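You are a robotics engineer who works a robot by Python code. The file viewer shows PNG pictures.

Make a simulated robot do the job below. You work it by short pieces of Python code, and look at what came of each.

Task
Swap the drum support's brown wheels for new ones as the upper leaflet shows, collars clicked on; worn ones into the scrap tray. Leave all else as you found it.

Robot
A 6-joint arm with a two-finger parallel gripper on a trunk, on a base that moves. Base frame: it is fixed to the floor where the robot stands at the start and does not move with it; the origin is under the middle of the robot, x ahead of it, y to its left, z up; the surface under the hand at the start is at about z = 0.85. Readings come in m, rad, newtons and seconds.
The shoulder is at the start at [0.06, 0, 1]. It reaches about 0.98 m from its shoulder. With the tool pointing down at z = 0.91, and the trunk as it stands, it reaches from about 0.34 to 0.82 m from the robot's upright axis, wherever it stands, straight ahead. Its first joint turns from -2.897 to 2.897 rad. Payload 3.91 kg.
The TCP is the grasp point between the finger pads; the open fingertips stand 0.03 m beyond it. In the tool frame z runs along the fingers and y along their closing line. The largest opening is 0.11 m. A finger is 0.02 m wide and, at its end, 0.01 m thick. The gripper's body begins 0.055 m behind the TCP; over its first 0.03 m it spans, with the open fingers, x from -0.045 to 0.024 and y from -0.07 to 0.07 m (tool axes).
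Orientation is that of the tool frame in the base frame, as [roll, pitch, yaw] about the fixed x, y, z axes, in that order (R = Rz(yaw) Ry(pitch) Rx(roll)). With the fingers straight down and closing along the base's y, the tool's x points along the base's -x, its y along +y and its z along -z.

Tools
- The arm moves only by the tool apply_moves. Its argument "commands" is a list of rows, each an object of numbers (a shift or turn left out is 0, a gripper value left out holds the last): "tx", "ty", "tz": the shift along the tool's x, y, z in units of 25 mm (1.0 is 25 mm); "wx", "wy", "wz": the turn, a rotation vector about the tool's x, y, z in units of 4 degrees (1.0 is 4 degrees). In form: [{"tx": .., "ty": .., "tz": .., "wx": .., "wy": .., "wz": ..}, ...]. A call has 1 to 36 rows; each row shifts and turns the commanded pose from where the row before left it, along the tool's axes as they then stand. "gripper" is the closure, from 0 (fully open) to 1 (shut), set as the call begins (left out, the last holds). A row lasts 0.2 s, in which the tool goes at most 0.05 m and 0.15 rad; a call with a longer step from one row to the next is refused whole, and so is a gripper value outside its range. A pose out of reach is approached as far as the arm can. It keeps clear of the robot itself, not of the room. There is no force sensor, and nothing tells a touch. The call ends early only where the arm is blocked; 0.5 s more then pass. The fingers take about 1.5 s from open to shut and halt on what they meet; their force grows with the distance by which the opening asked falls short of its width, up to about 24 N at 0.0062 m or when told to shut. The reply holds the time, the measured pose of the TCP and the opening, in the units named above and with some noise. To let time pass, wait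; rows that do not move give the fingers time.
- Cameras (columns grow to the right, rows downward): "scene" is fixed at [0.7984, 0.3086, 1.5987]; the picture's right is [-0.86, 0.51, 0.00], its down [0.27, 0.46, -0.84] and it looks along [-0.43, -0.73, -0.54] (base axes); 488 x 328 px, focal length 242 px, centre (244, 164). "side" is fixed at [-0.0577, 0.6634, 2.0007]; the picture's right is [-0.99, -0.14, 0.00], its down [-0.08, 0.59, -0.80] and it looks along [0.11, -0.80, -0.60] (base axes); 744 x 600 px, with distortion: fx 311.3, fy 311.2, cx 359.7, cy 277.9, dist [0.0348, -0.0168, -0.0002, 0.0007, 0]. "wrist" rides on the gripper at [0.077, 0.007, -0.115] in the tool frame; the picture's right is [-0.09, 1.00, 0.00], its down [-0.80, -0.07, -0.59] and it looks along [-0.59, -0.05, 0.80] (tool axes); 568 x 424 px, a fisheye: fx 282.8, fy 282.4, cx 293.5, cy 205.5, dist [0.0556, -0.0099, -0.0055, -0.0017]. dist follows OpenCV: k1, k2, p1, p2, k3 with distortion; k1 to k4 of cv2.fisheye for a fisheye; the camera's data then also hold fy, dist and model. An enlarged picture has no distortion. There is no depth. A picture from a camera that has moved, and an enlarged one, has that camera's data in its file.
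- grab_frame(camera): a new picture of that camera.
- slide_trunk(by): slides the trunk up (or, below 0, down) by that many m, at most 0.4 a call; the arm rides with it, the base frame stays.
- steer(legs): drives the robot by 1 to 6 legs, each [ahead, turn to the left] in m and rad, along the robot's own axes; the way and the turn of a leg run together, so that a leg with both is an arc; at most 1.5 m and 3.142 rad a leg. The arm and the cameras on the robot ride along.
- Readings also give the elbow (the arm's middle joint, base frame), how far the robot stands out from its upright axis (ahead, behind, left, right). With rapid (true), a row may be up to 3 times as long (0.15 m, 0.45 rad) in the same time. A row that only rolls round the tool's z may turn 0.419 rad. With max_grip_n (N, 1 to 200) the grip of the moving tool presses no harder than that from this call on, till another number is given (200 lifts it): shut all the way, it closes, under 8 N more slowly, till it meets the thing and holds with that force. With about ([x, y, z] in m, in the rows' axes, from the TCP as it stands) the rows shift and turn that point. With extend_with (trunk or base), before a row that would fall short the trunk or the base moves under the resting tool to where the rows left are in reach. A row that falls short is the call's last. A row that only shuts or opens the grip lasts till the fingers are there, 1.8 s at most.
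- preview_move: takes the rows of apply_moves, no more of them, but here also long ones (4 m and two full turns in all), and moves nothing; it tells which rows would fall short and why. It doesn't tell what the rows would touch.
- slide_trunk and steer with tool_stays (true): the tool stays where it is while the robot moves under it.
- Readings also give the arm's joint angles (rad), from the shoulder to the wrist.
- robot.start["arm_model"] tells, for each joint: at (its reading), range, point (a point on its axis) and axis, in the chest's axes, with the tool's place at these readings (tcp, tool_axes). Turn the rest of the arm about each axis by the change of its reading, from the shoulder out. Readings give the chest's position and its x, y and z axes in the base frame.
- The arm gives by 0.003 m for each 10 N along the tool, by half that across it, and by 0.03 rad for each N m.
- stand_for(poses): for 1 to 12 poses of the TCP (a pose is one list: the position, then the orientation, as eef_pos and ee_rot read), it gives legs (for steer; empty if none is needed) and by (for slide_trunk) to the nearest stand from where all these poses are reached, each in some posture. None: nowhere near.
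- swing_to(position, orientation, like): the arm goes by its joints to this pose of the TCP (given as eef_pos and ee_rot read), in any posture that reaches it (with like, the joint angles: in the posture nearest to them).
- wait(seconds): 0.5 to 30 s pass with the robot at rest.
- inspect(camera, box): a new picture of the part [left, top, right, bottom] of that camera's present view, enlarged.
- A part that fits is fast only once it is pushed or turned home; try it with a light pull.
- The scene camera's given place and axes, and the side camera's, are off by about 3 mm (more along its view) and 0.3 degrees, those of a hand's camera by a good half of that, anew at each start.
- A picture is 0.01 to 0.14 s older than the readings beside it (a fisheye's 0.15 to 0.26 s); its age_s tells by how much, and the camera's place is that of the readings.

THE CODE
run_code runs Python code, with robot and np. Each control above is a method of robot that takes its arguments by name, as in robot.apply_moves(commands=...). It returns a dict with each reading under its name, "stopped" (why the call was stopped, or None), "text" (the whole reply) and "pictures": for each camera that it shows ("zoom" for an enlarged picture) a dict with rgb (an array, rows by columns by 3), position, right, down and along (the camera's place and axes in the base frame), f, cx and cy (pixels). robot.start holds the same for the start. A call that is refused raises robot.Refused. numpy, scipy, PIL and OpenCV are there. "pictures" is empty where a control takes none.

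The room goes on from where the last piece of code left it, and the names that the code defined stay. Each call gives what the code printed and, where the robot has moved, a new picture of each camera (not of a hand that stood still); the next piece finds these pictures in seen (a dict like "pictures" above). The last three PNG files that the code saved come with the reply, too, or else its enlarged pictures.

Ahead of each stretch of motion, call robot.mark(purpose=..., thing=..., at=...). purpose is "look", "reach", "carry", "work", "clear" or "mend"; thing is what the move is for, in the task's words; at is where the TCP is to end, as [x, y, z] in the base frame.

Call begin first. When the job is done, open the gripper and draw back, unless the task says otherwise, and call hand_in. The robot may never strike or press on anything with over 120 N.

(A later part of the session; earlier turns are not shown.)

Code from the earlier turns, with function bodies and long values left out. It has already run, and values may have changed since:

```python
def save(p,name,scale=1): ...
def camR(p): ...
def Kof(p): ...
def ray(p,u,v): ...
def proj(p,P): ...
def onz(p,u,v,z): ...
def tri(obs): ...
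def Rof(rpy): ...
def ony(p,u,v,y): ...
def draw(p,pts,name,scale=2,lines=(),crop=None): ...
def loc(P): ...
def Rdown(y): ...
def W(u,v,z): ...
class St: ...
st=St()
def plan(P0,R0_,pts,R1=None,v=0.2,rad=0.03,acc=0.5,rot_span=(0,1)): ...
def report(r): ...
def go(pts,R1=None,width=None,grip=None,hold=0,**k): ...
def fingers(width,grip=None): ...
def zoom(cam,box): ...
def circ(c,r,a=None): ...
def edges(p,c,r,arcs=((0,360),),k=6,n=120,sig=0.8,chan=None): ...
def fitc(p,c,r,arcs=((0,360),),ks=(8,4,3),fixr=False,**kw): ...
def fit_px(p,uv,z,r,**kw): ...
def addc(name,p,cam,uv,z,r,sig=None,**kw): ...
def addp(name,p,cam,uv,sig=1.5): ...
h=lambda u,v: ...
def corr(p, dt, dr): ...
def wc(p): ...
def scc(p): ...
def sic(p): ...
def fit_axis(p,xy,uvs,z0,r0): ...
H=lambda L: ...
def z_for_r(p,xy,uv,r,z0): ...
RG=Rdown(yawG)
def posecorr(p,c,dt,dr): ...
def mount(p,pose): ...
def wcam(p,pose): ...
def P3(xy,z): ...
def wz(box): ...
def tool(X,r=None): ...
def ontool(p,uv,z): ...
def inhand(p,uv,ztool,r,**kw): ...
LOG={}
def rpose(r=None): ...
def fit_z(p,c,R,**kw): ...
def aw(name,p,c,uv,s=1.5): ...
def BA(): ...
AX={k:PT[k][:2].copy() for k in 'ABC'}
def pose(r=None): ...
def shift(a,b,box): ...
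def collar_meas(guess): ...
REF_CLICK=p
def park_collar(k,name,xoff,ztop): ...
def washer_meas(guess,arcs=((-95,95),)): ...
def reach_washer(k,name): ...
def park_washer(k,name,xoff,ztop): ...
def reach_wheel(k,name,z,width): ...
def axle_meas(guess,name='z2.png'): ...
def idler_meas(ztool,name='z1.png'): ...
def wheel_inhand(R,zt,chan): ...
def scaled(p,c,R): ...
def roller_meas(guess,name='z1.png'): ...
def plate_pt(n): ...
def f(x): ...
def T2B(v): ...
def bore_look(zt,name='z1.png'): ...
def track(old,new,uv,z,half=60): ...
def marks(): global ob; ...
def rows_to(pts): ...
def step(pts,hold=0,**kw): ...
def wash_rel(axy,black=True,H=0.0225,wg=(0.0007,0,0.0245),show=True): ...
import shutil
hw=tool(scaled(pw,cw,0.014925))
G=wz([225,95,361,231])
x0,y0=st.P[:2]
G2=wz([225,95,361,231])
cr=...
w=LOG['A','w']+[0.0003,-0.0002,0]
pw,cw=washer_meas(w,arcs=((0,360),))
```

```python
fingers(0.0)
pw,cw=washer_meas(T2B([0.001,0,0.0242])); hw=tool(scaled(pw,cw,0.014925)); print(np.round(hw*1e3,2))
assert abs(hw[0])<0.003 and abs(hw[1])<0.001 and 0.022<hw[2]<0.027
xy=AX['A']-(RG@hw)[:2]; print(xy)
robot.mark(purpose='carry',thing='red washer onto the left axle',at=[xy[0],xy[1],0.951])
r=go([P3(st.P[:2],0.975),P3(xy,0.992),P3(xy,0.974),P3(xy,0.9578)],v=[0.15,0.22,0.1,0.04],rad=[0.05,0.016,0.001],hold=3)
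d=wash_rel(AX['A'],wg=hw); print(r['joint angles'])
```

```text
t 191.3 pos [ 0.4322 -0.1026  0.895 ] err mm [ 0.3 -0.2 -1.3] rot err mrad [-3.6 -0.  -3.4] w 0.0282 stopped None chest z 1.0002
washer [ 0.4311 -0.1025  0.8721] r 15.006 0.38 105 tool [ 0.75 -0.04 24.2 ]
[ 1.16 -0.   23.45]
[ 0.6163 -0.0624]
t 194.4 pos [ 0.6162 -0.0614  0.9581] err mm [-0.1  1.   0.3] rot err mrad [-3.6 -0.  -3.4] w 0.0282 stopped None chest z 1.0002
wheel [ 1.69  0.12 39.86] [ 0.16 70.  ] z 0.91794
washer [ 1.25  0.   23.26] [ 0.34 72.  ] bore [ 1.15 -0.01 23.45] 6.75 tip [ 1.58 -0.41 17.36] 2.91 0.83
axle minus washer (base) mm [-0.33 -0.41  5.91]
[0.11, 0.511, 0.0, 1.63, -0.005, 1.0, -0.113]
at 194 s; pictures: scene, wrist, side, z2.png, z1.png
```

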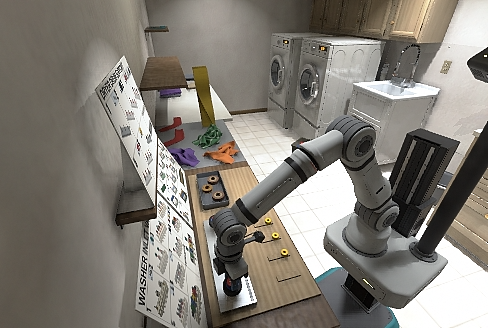

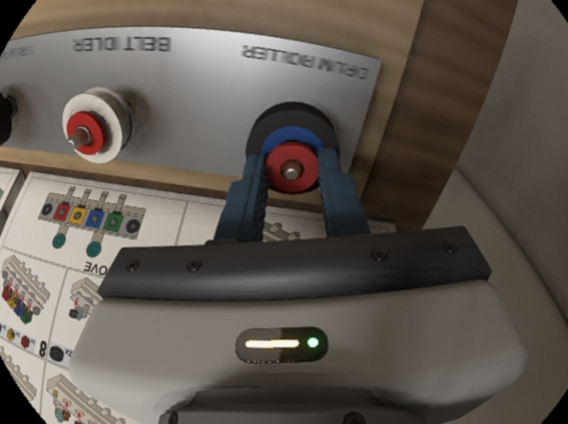

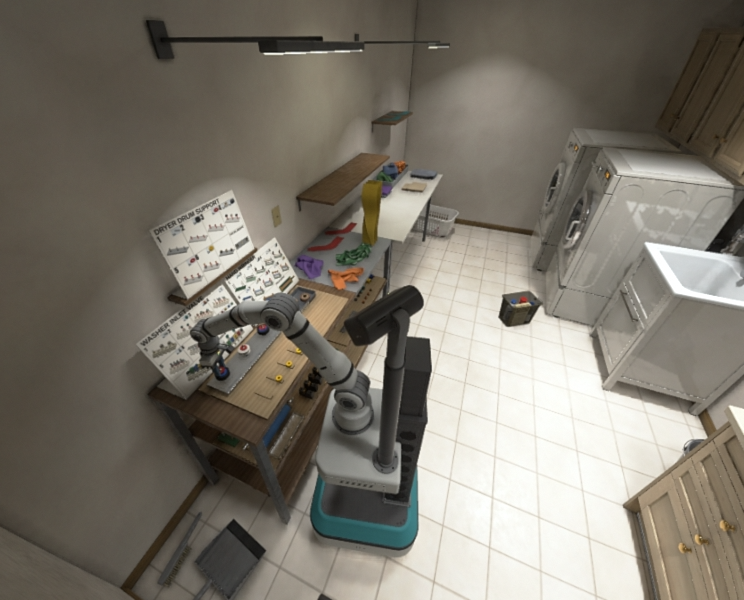

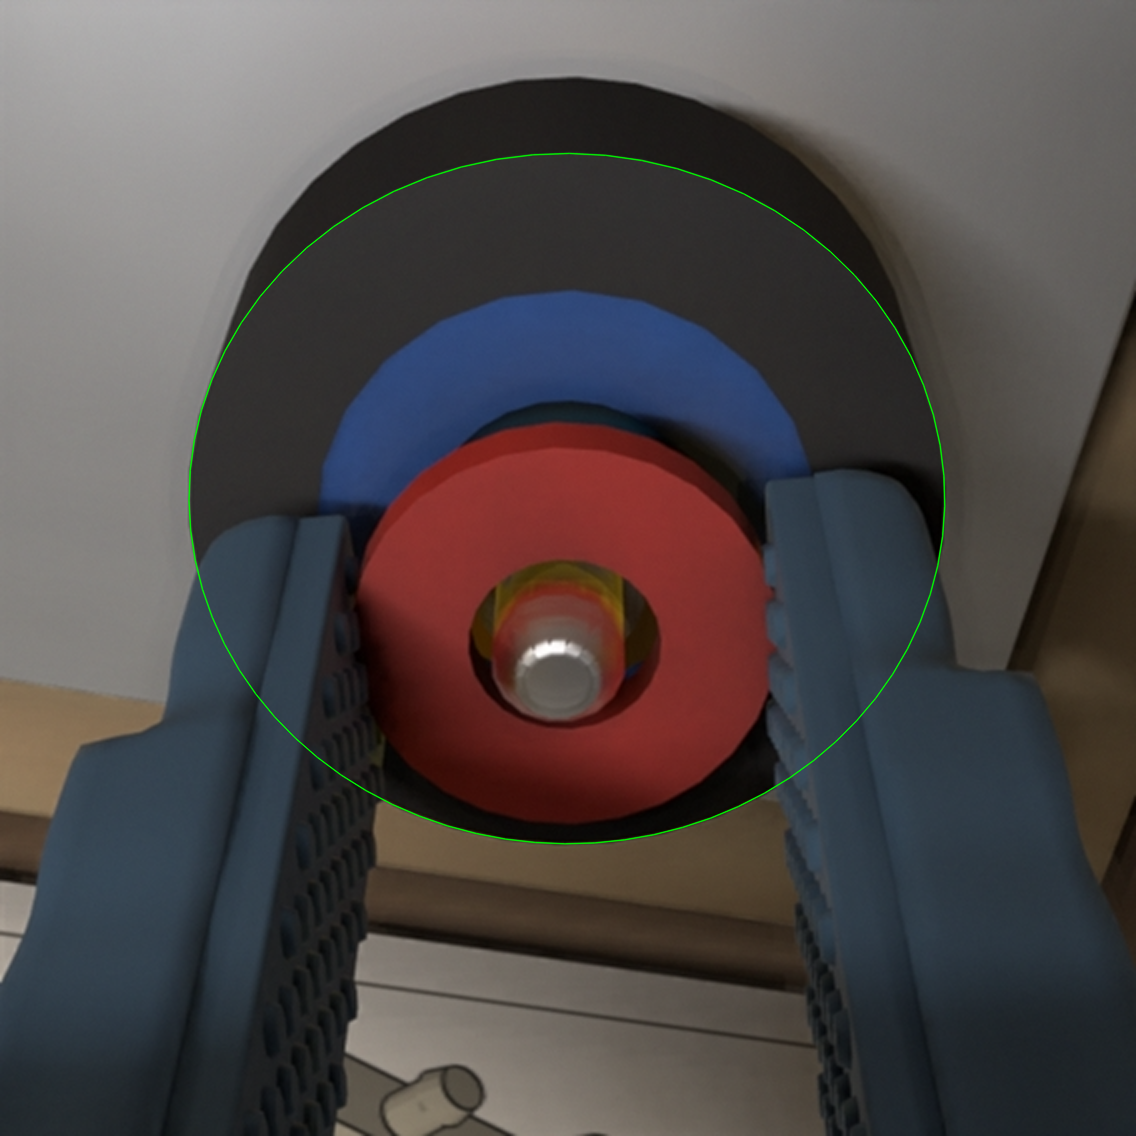

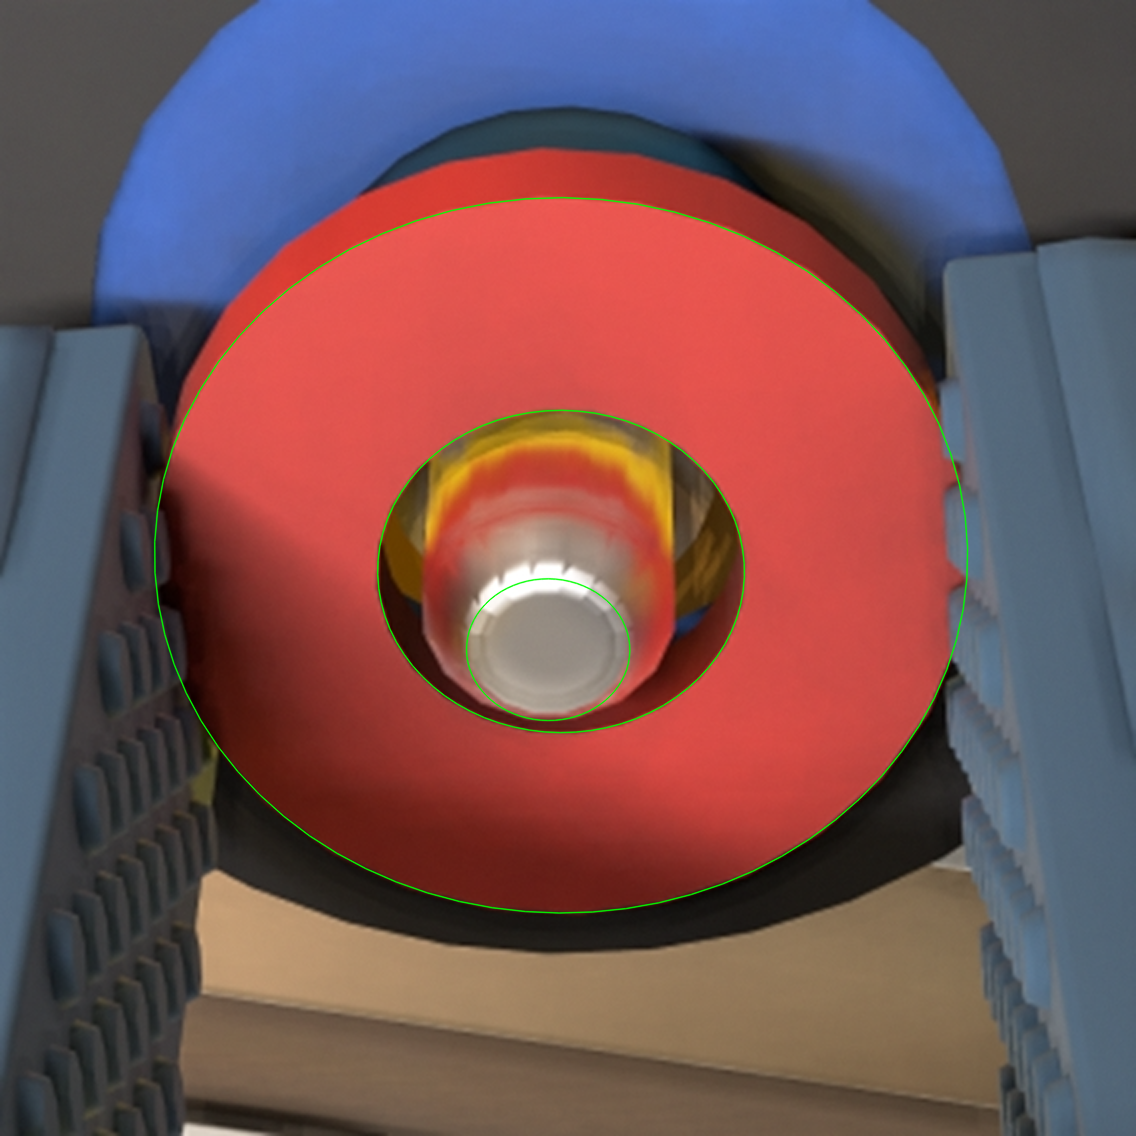

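```python
x0,y0=st.P[:2]
r=step([(x0-0.0004,y0-0.0002,0.9560),(x0-0.0005,y0-0.0003,0.9545),(x0-0.0005,y0-0.0004,0.9533)],hold=3)
print(r['joint angles'])
d=wash_rel(AX['A'],wg=hw,show=False)
```

```text
t 195.7 pos [ 0.6164 -0.063   0.9528] err mm [ 0.6 -0.2 -0.5] rot err mrad [-3.6 -0.  -3.4] w 0.0282 stopped None chest z 1.0002
[0.112, 0.515, 0.0, 1.634, -0.005, 0.991, -0.115]
wheel [ 1.12  0.44 35.46] [ 0.16 68.  ] z 0.91784
washer [ 1.24  0.   23.27] [ 0.34 72.  ] bore [ 1.14 -0.01 23.45] 6.75 tip [ 1.17 -0.06 12.96] 2.96 0.98
axle minus washer (base) mm [ 0.07 -0.06 10.31]
at 196 s; pictures: scene, wrist, side, z1.png
```

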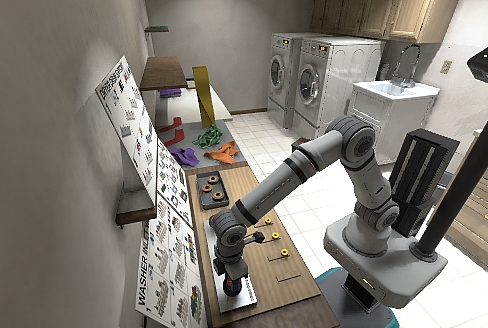

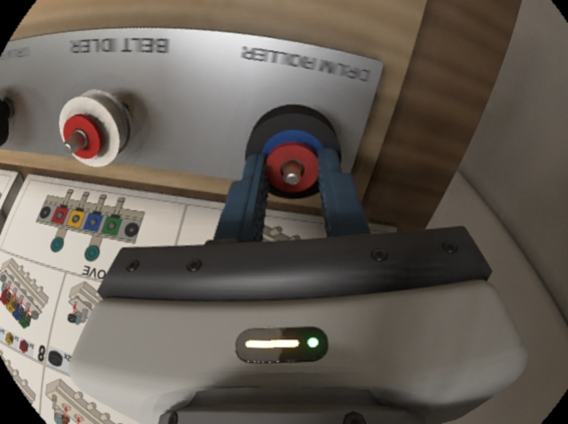

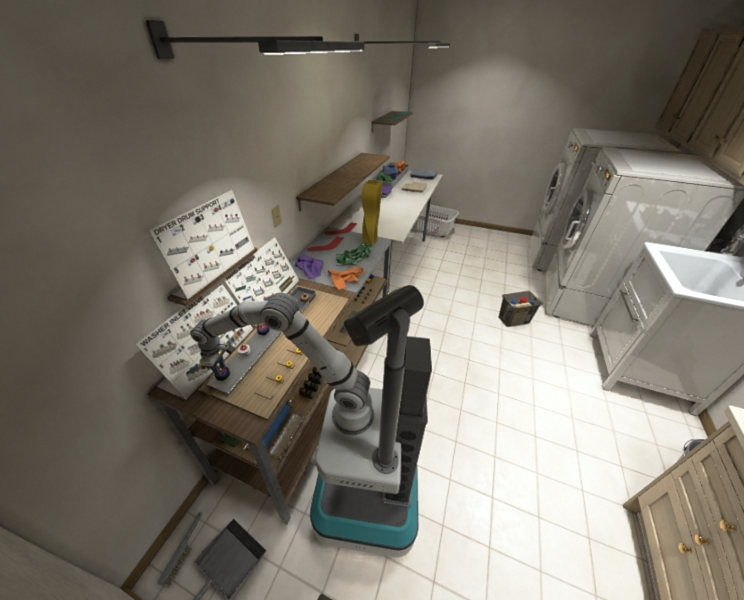

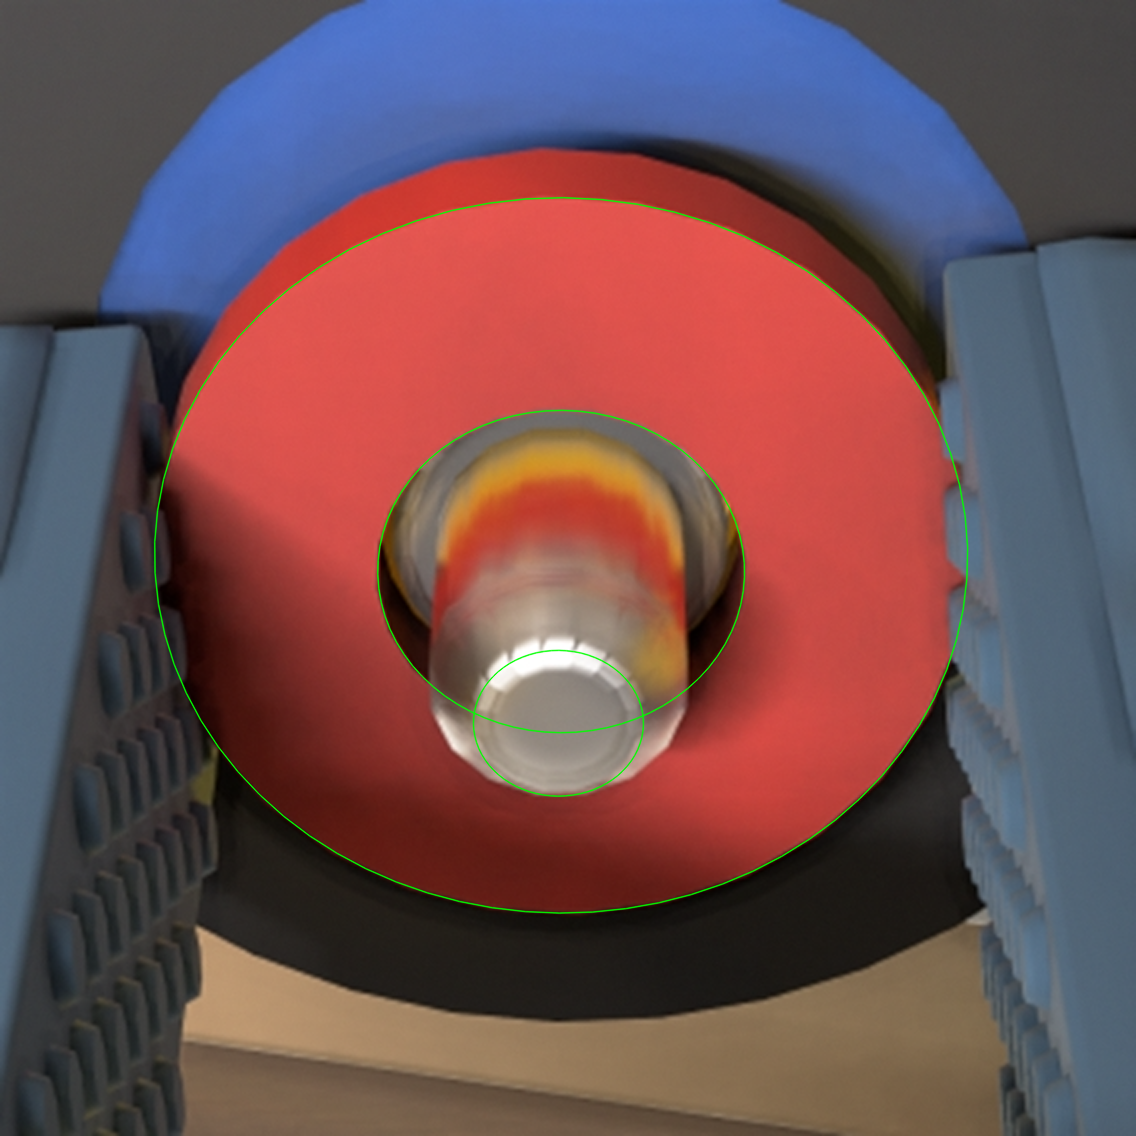

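```python
r=step([(x0-0.0005,y0-0.0004,0.9514),(x0-0.0005,y0-0.0004,0.9495)],hold=2)
d=wash_rel(AX['A'],wg=hw,show=False); shutil.copy('z1.png','z3.png')
assert d[2]>0.0128
axA=st.P[:2]+(RG@hw)[:2]; print(axA)
robot.mark(purpose='clear',thing='red washer on the left axle',at=[st.P[0],st.P[1],0.98])
fingers(0.041)
save(wz([258,135,328,205]),'z2.png',1)
w=LOG['A','c']+[0.0,-0.0001,0]
robot.mark(purpose='reach',thing='yellow collar for the left axle',at=[w[0],w[1],0.9002])
r=go([P3(st.P[:2],0.99),P3(w[:2],0.975),P3(w[:2],0.92),P3(w[:2],0.9002)],v=[0.12,0.22,0.12,0.06],rad=[0.018,0.05,0.001],hold=2)
p,c,cb=collar_meas(w); draw(p,[],'z1.png',2,[circ(*c[:2]),circ(*cb[:2])]); print(np.round(tool(scaled(p,c,0.01275))*1e3,2))
```

```text
t 196.6 pos [ 0.6182 -0.0621  0.9513] err mm [2.4 0.7 1.8] rot err mrad [-3.6 -0.  -3.4] w 0.0282 stopped None chest z 1.0003
wheel [ 1.3   0.41 32.27] [ 0.19 71.  ] z 0.91723
washer [ 1.25  0.   23.25] [ 0.32 72.  ] bore [ 1.14 -0.   23.45] 6.75 tip [ 1.   -0.1   9.77] 2.62 0.77
axle minus washer (base) mm [ 0.26 -0.1  13.48]
[ 0.6146 -0.0628]
t 197.8 pos [ 0.6183 -0.0622  0.951 ] err mm [2.5 0.6 1.5] rot err mrad [-3.6 -0.  -3.4] w 0.041 stopped None chest z 1.0003
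t 200.7 pos [ 0.3906 -0.093   0.9001] err mm [ 1.1 -0.7 -0.1] rot err mrad [-3.6 -0.  -3.4] w 0.0411 stopped None chest z 1.0003
collar [ 0.389  -0.0924  0.8797] r 12.744 bore [ 0.3891 -0.0924  0.8797] 4.94 tool [ 0.48 -0.02 20.5 ] corner angle -14.4
[ 0.55 -0.06 20.56]
at 201 s; pictures: scene, wrist, side, z3.png, z2.png, z1.png
```

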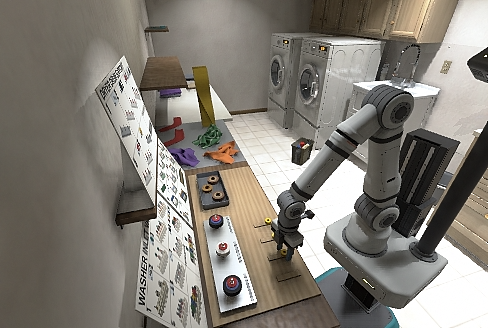

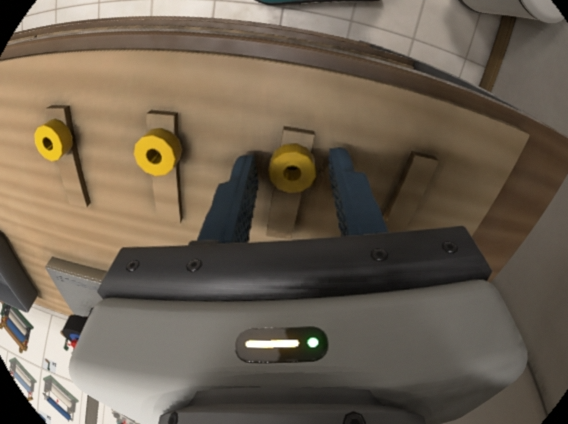

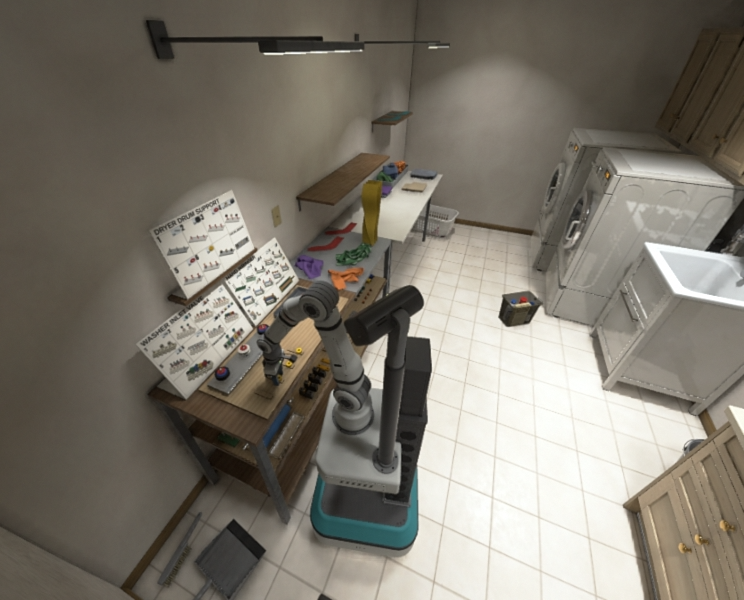

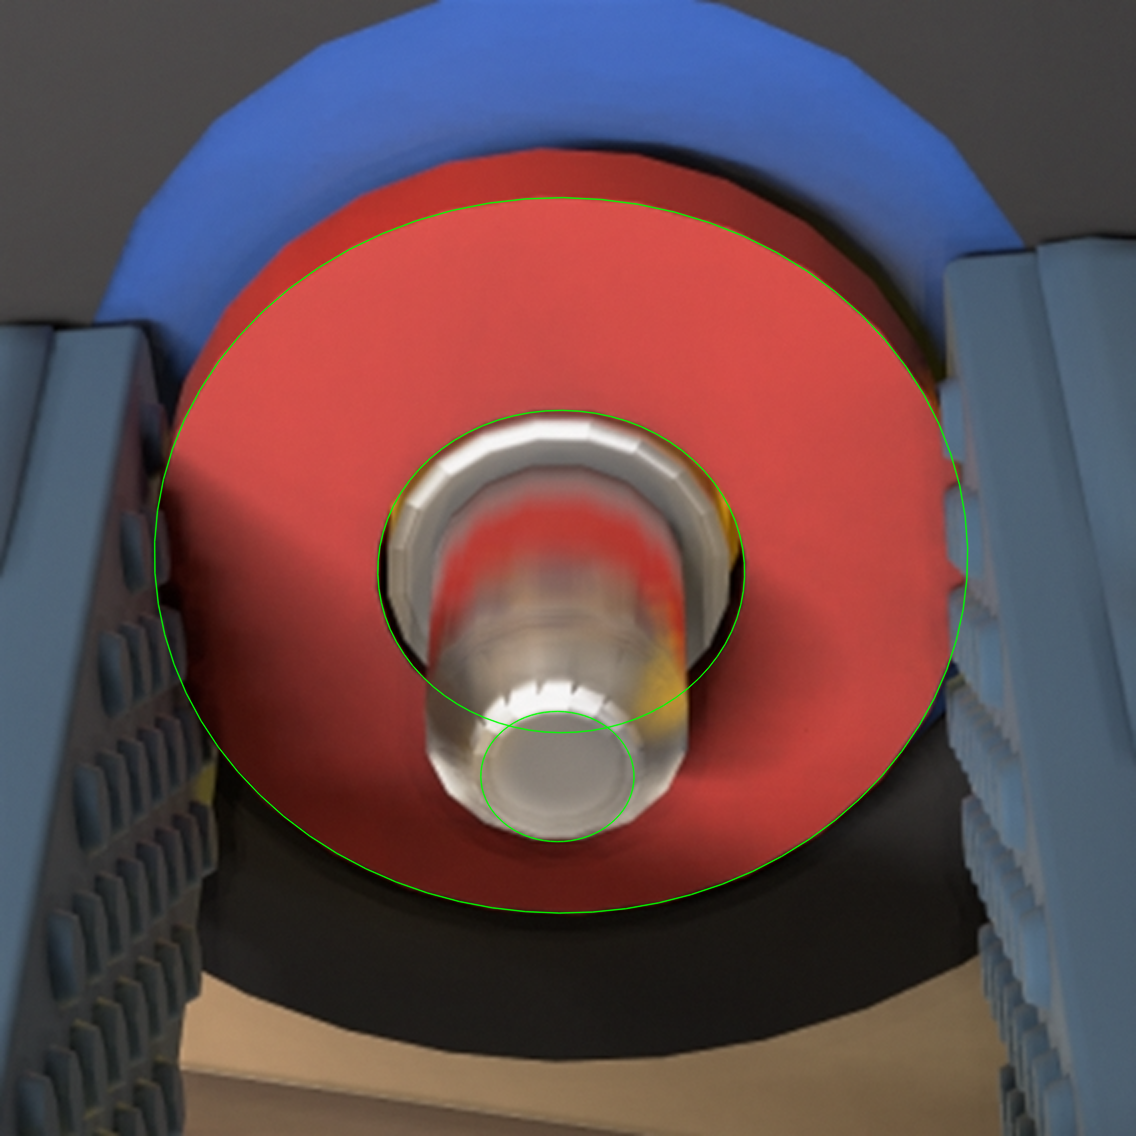

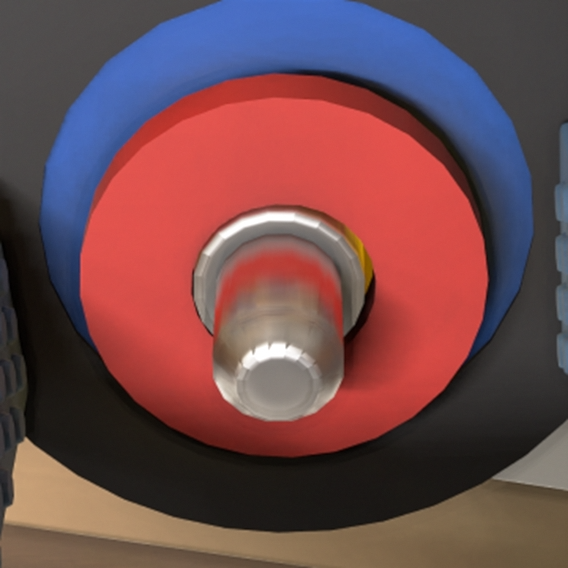

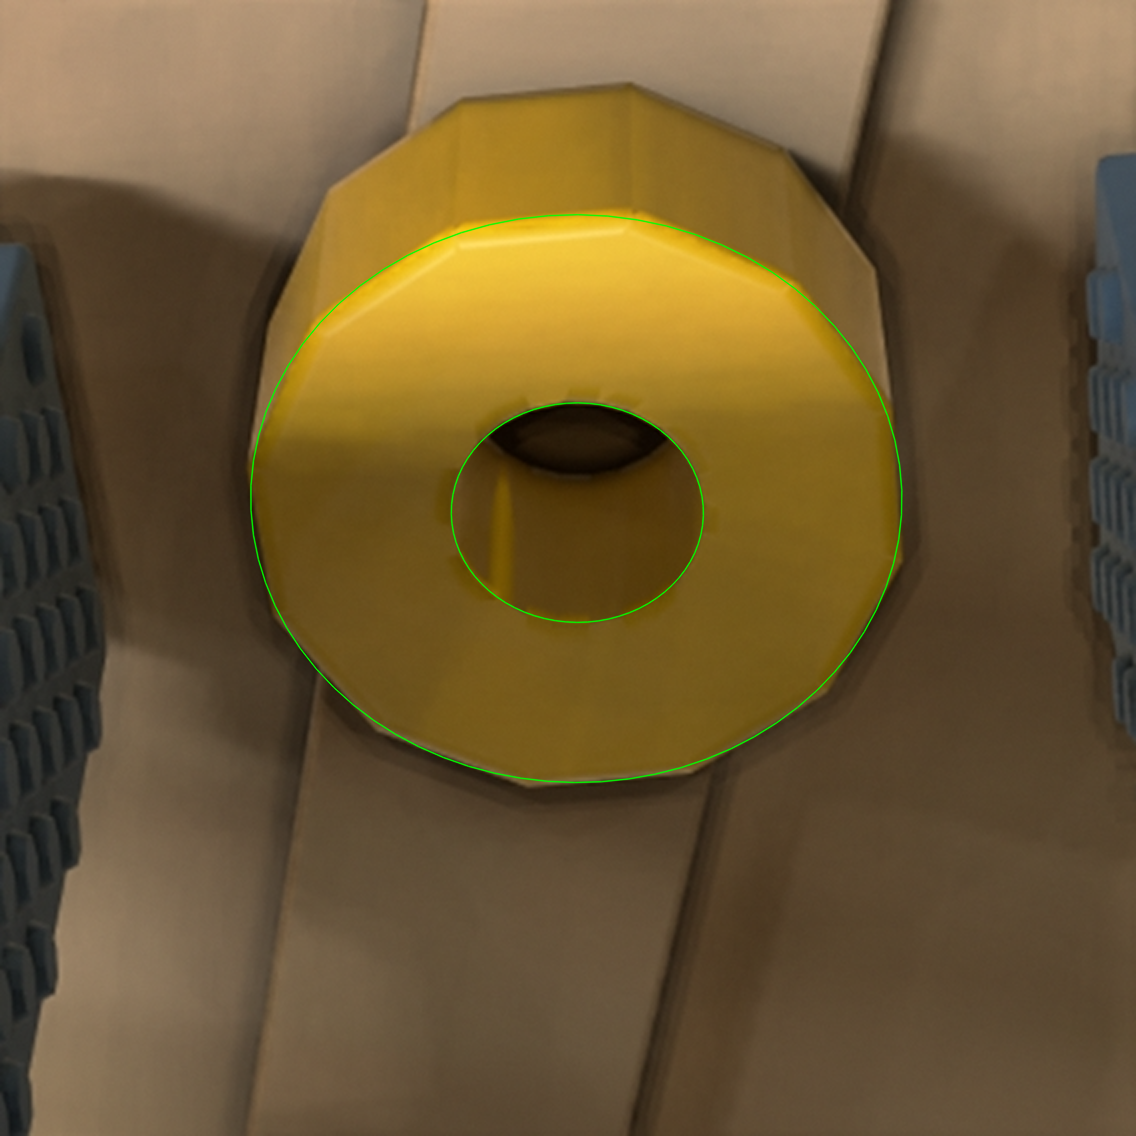

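```python
fingers(0.0)
def collar_hand(guess):
    p=wz([252,138,332,218])
    c=fitc(p,T2B(guess),0.01275,arcs=((-60,60),(120,240)),ks=(20,10,6,6)); cb=fitc(p,c[0],0.005,ks=(5,3))
    draw(p,[],'z1.png',2,[circ(*c[:2]),circ(*cb[:2])])
    print('collar',np.round(tool(c[0])*1e3,2),'r',round(c[1]*1e3,3),'bore',np.round(tool(cb[0])*1e3,2),round(cb[1]*1e3,3)); return p,tool(cb[0])
pc0,hc=collar_hand([0.0005,0,0.0205])
assert abs(hc[0])<0.003 and abs(hc[1])<0.001
axy=np.array([0.6148,-0.0626])
xy=axy-(RG@hc)[:2]; print(xy)
robot.mark(purpose='carry',thing='yellow collar onto the left axle',at=[xy[0],xy[1],0.9609])
r=go([P3(st.P[:2],0.985),P3(xy,1.0),P3(xy,0.9755)],v=[0.15,0.22,0.07],rad=[0.05,0.018],hold=3)
def wheel_at(axy,name='z2.png',zf=0.918):
    G=wz([225,80,361,216])
    cr=fitc(G,P3(axy,zf),0.0286,arcs=((85,275),),ks=(16,8,4,3)); Xr=scaled(G,cr,0.02859)
    print('wheel',np.round(tool(Xr)*1e3,2),np.round(cr[2:],2),Xr.round(5),'| unscaled',np.round(tool(cr[0])*1e3,2),round(cr[1]*1e3,2)); draw(G,[],name,2,[circ(*cr[:2])]); return Xr
Xr=wheel_at(axy); pc1,hc=collar_hand(hc)
```

```text
t 201.5 pos [ 0.3906 -0.093   0.9005] err mm [ 1.1 -0.7  0.3] rot err mrad [-3.6 -0.  -3.4] w 0.0243 stopped None chest z 1.0003
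collar [ 0.82  0.06 20.5 ] r 12.734 bore [ 0.68  0.03 20.5 ] 4.95
[ 0.6155 -0.0626]
t 204.4 pos [ 0.6166 -0.0654  0.9753] err mm [ 1.1 -2.8 -0.2] rot err mrad [-3.6 -0.  -3.4] w 0.0243 stopped None chest z 1.0002
wheel [ 1.35  1.05 57.98] [ 0.14 60.  ] [ 0.6141 -0.0616  0.9175] | unscaled [ 1.57  1.07 57.5 ] 28.51
collar [ 0.85  0.03 20.5 ] r 12.637 bore [ 0.61  0.04 20.5 ] 4.943
at 204 s; pictures: scene, wrist, side, z2.png, z1.png
```

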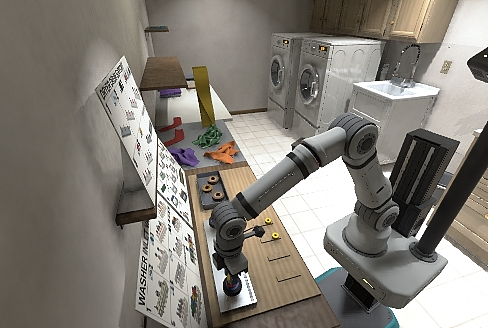

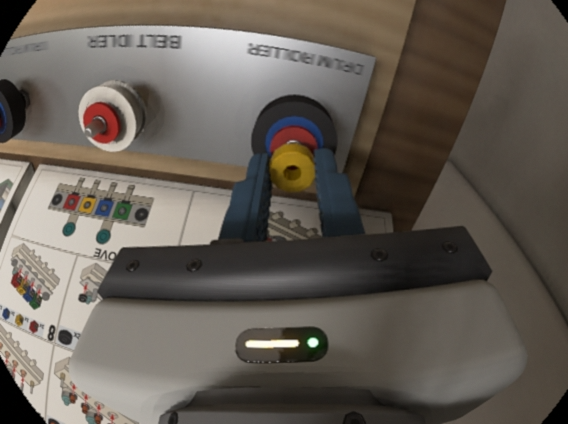

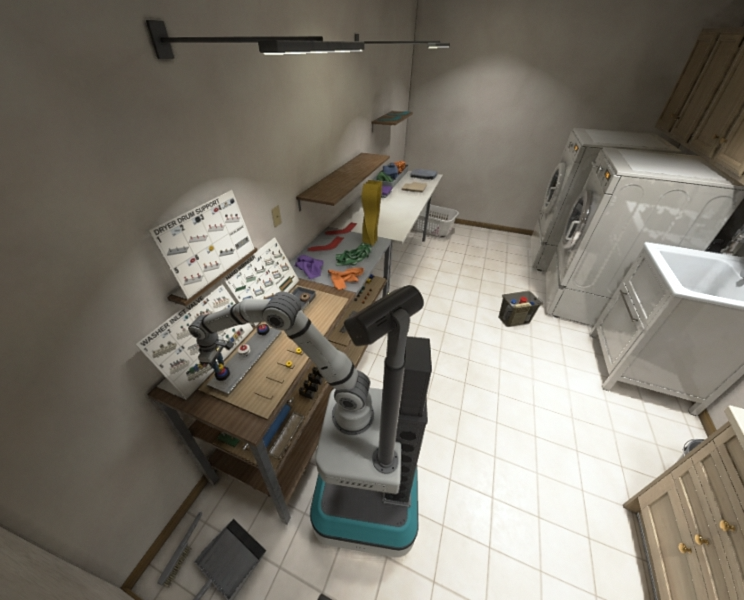

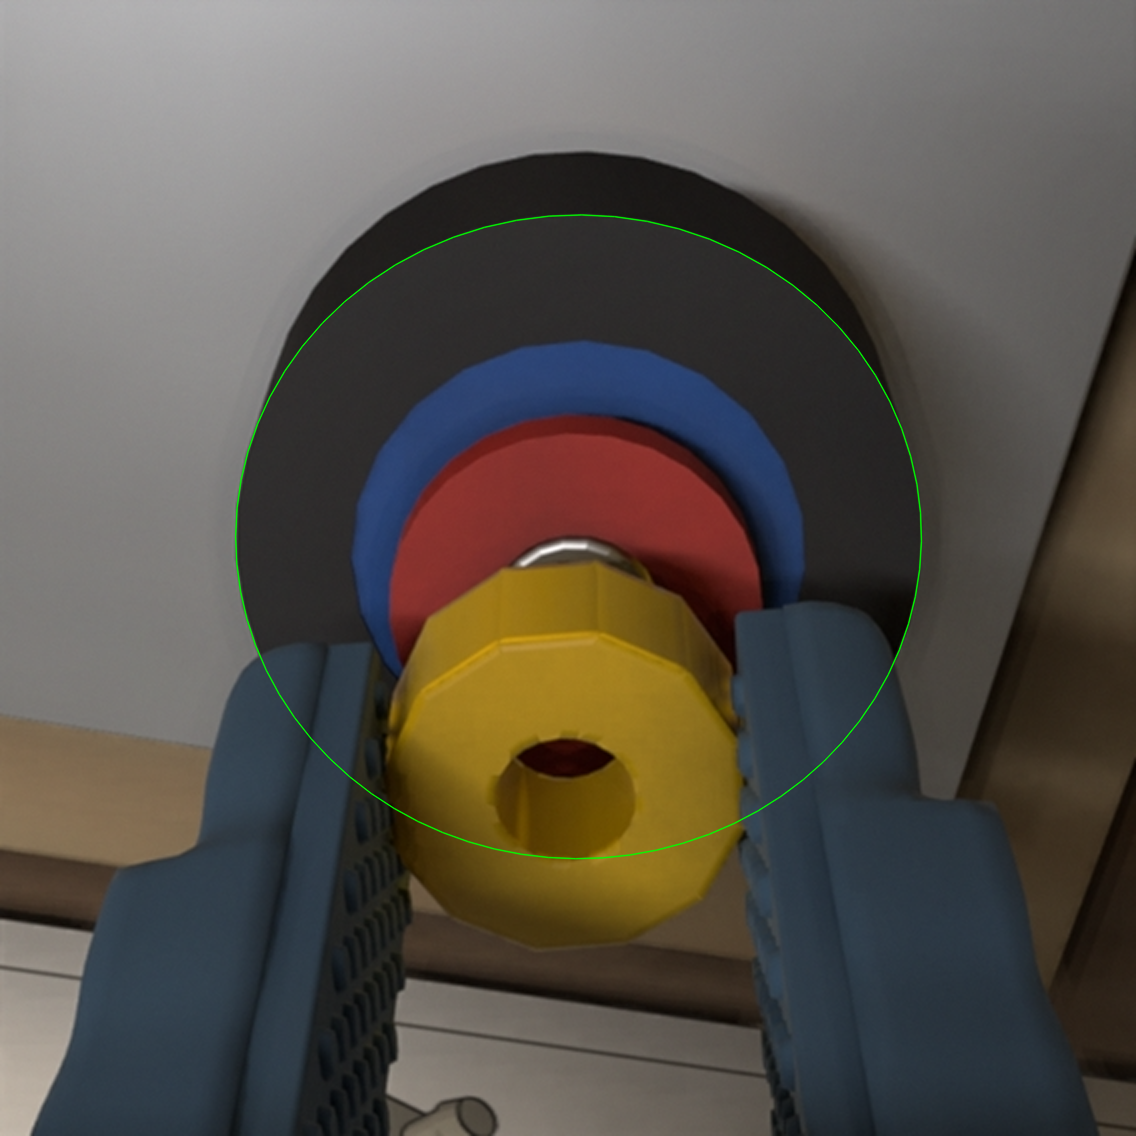

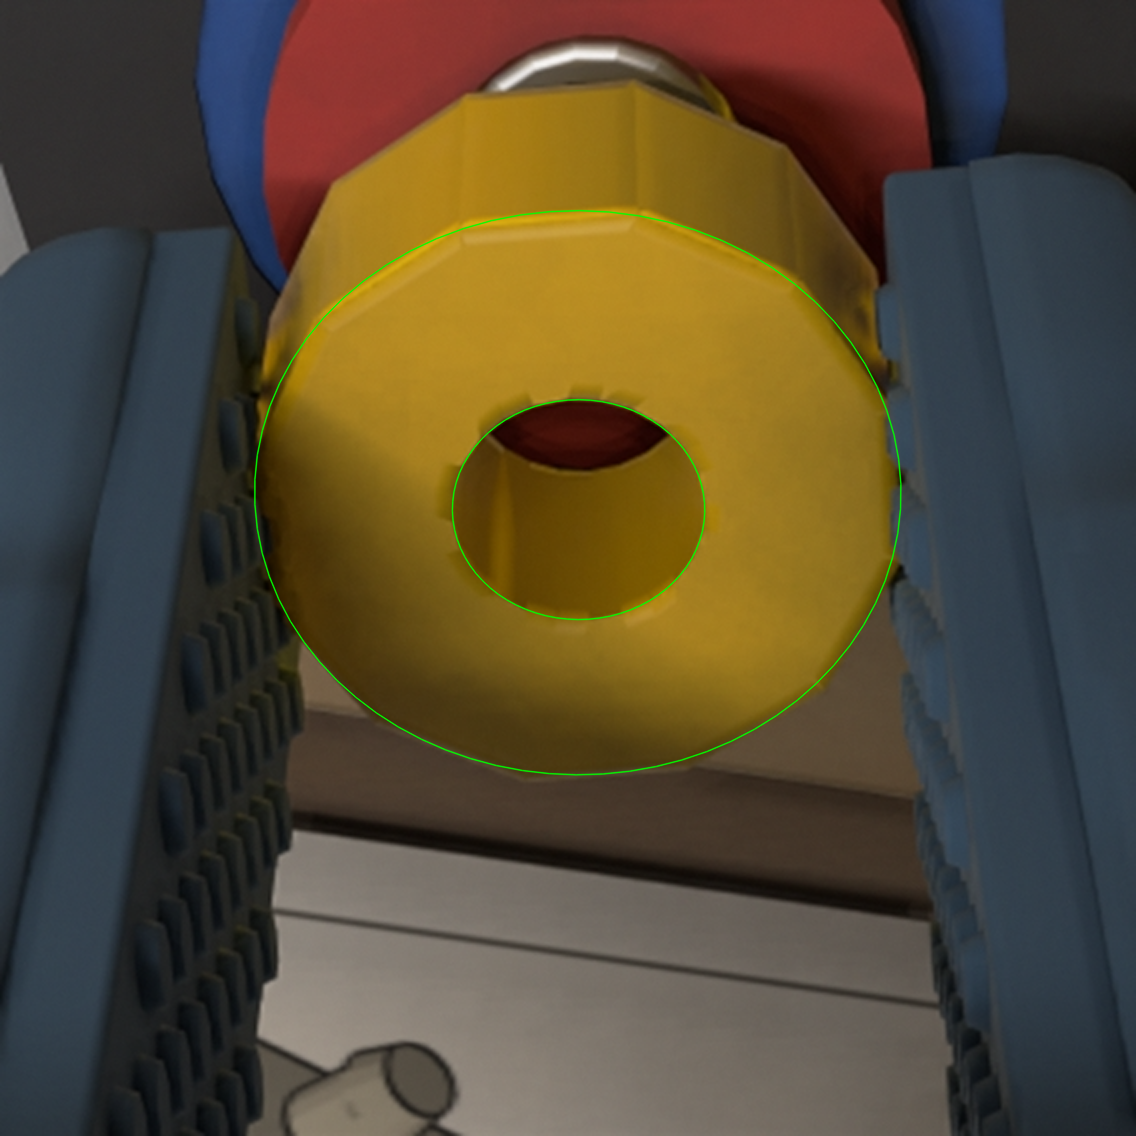

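```python
x0,y0=st.P[:2]+[-0.0004,0.0003]
robot.mark(purpose='work',thing='click the yellow collar onto the left axle',at=[x0,y0,0.9609])
r=go([np.array([x0,y0,0.972]),np.array([x0,y0,0.9605])],v=0.025,rad=0.001,hold=3)
Xr=wheel_at(axy); pc2,hc2=collar_hand(hc); print('collar top above wheel face',round((tool(Xr)[2]-hc[2])*1e3,2))
save(REF_CLICK,'z3.png',1)
```

```text
t 205.9 pos [ 0.6162 -0.063   0.9607] err mm [ 1.1 -0.7  0.2] rot err mrad [-2.6  1.  -5.4] w 0.0243 stopped None chest z 1.0002
wheel [ 0.16  0.43 43.54] [ 0.15 60.  ] [ 0.6149 -0.0619  0.917 ] | unscaled [ 0.68  0.48 42.5 ] 28.4
collar [ 0.29 -0.02 20.5 ] r 13.147 bore [ 0.62  0.04 20.5 ] 4.943
collar top above wheel face 23.04
at 206 s; pictures: scene, wrist, side, z2.png, z1.png, z3.png
```

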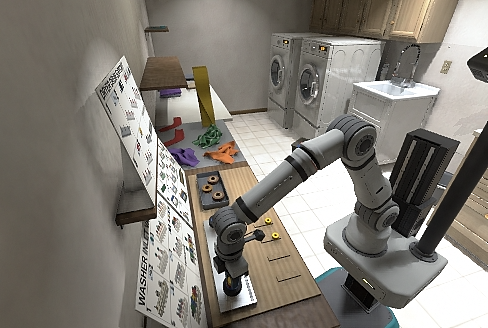

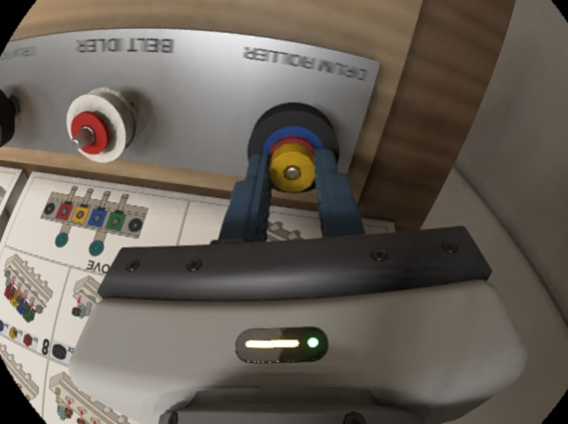

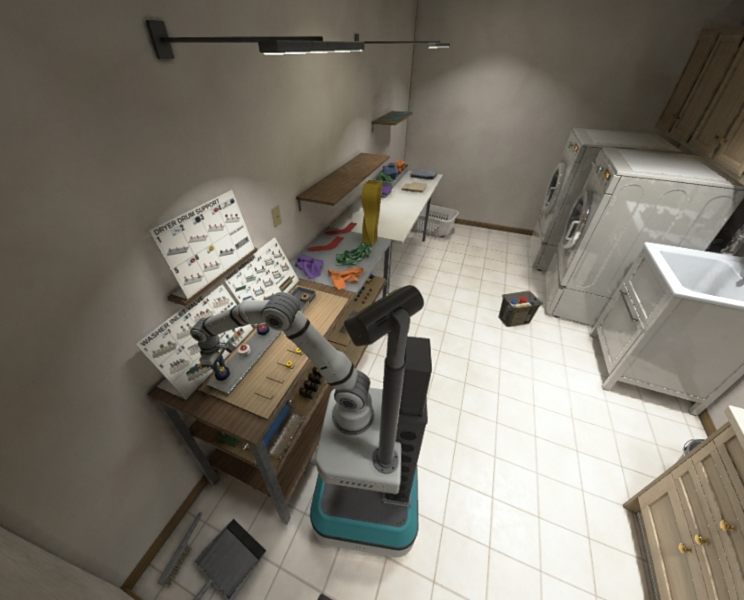

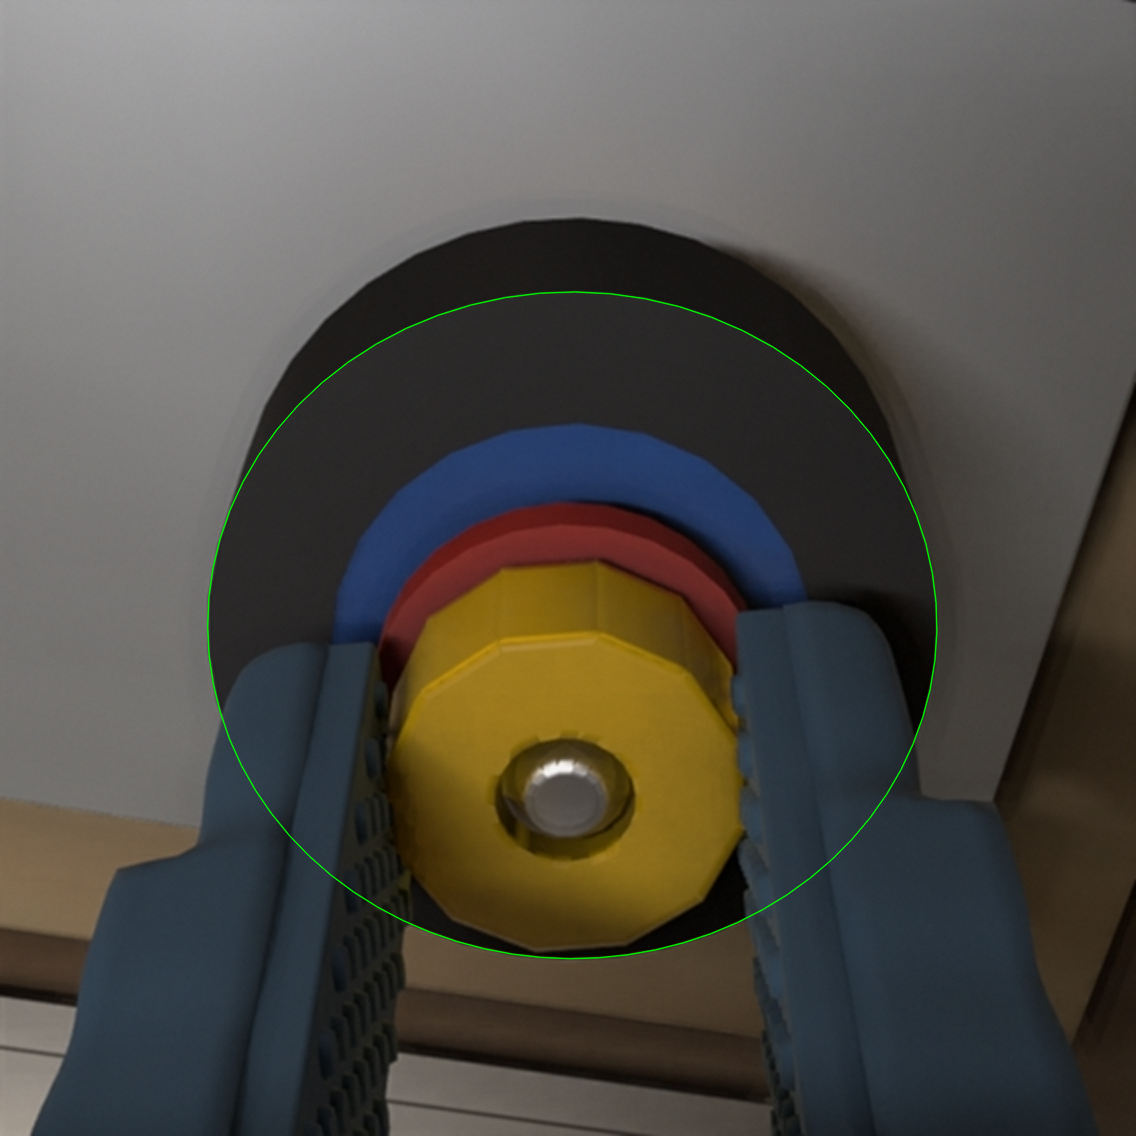

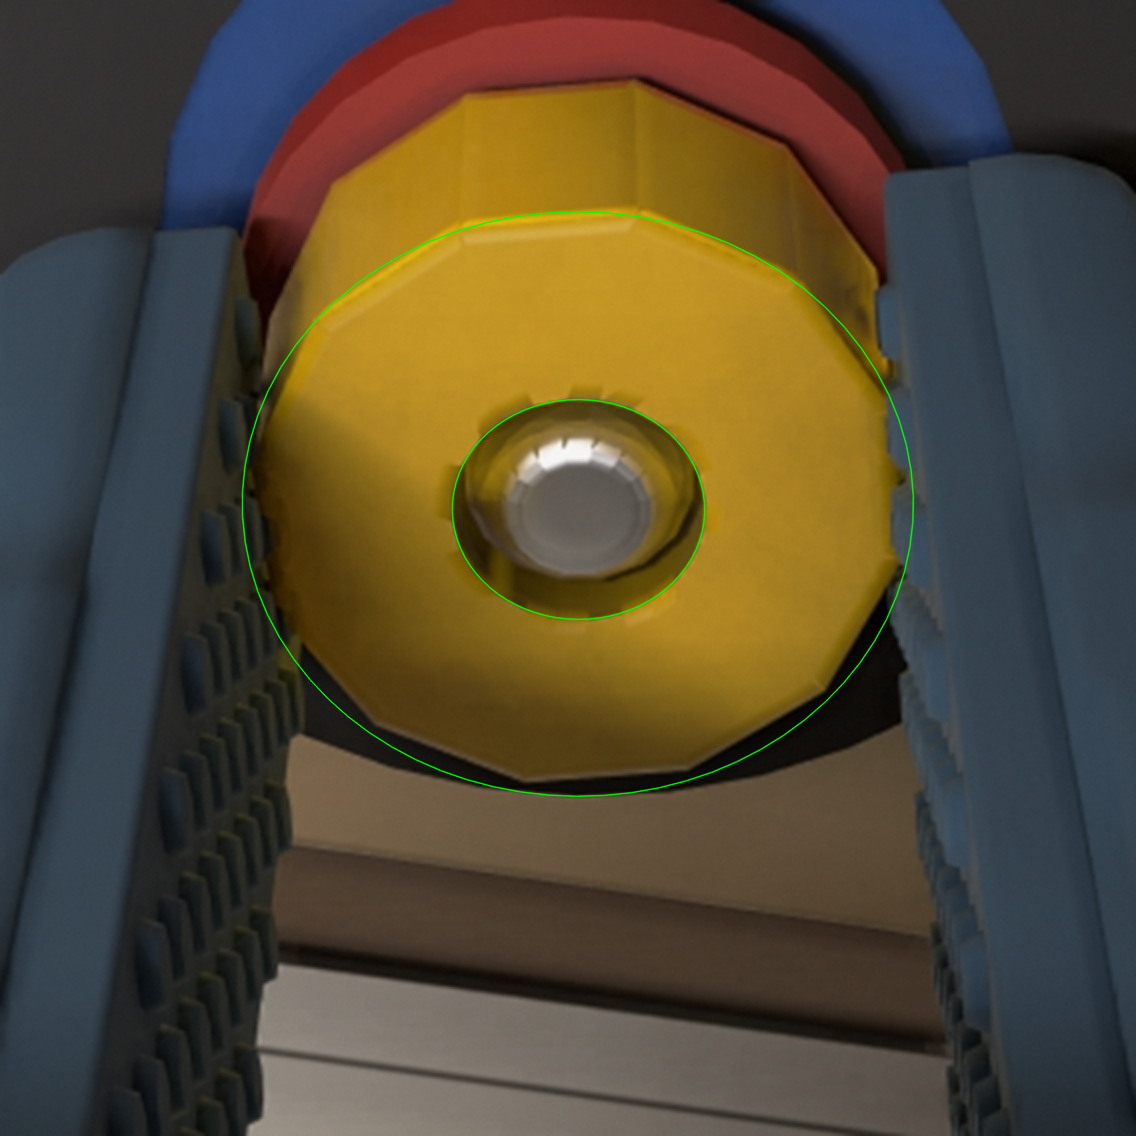

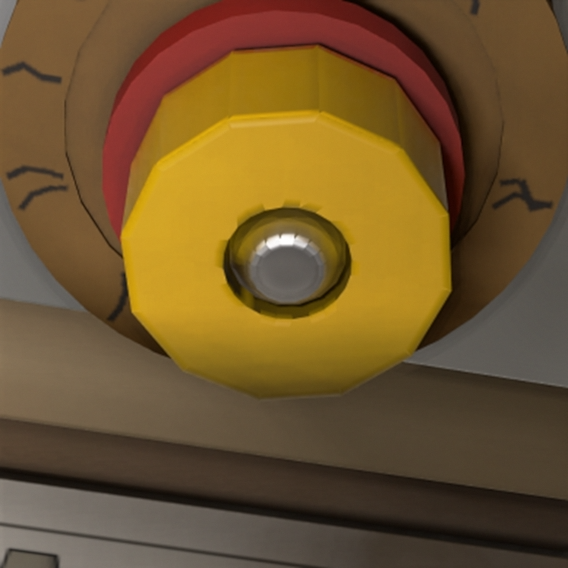

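```python
SIDE0=zoom('side',[205,320,275,390])
r=go([np.array([x0,y0,0.9520])],v=0.015,hold=3)
Xr=wheel_at(axy); pc3,hc3=collar_hand(hc); print('collar top above wheel face',round((tool(Xr)[2]-hc[2])*1e3,2))
```

```text
t 207.2 pos [ 0.6161 -0.063   0.9606] err mm [ 1.  -0.7  8.6] rot err mrad [-3.5 -6.  -1.4] w 0.0243 stopped None chest z 0.9999
wheel [-0.    0.4  42.83] [ 0.16 61.  ] [ 0.6151 -0.0619  0.9092] | unscaled [ 4.4  0.8 34. ] 26.98
collar [ 0.04  0.06 20.5 ] r 13.309 bore [ 0.55  0.02 20.5 ] 4.938
collar top above wheel face 22.33
at 207 s; pictures: scene, wrist, side, z2.png, z1.png
```

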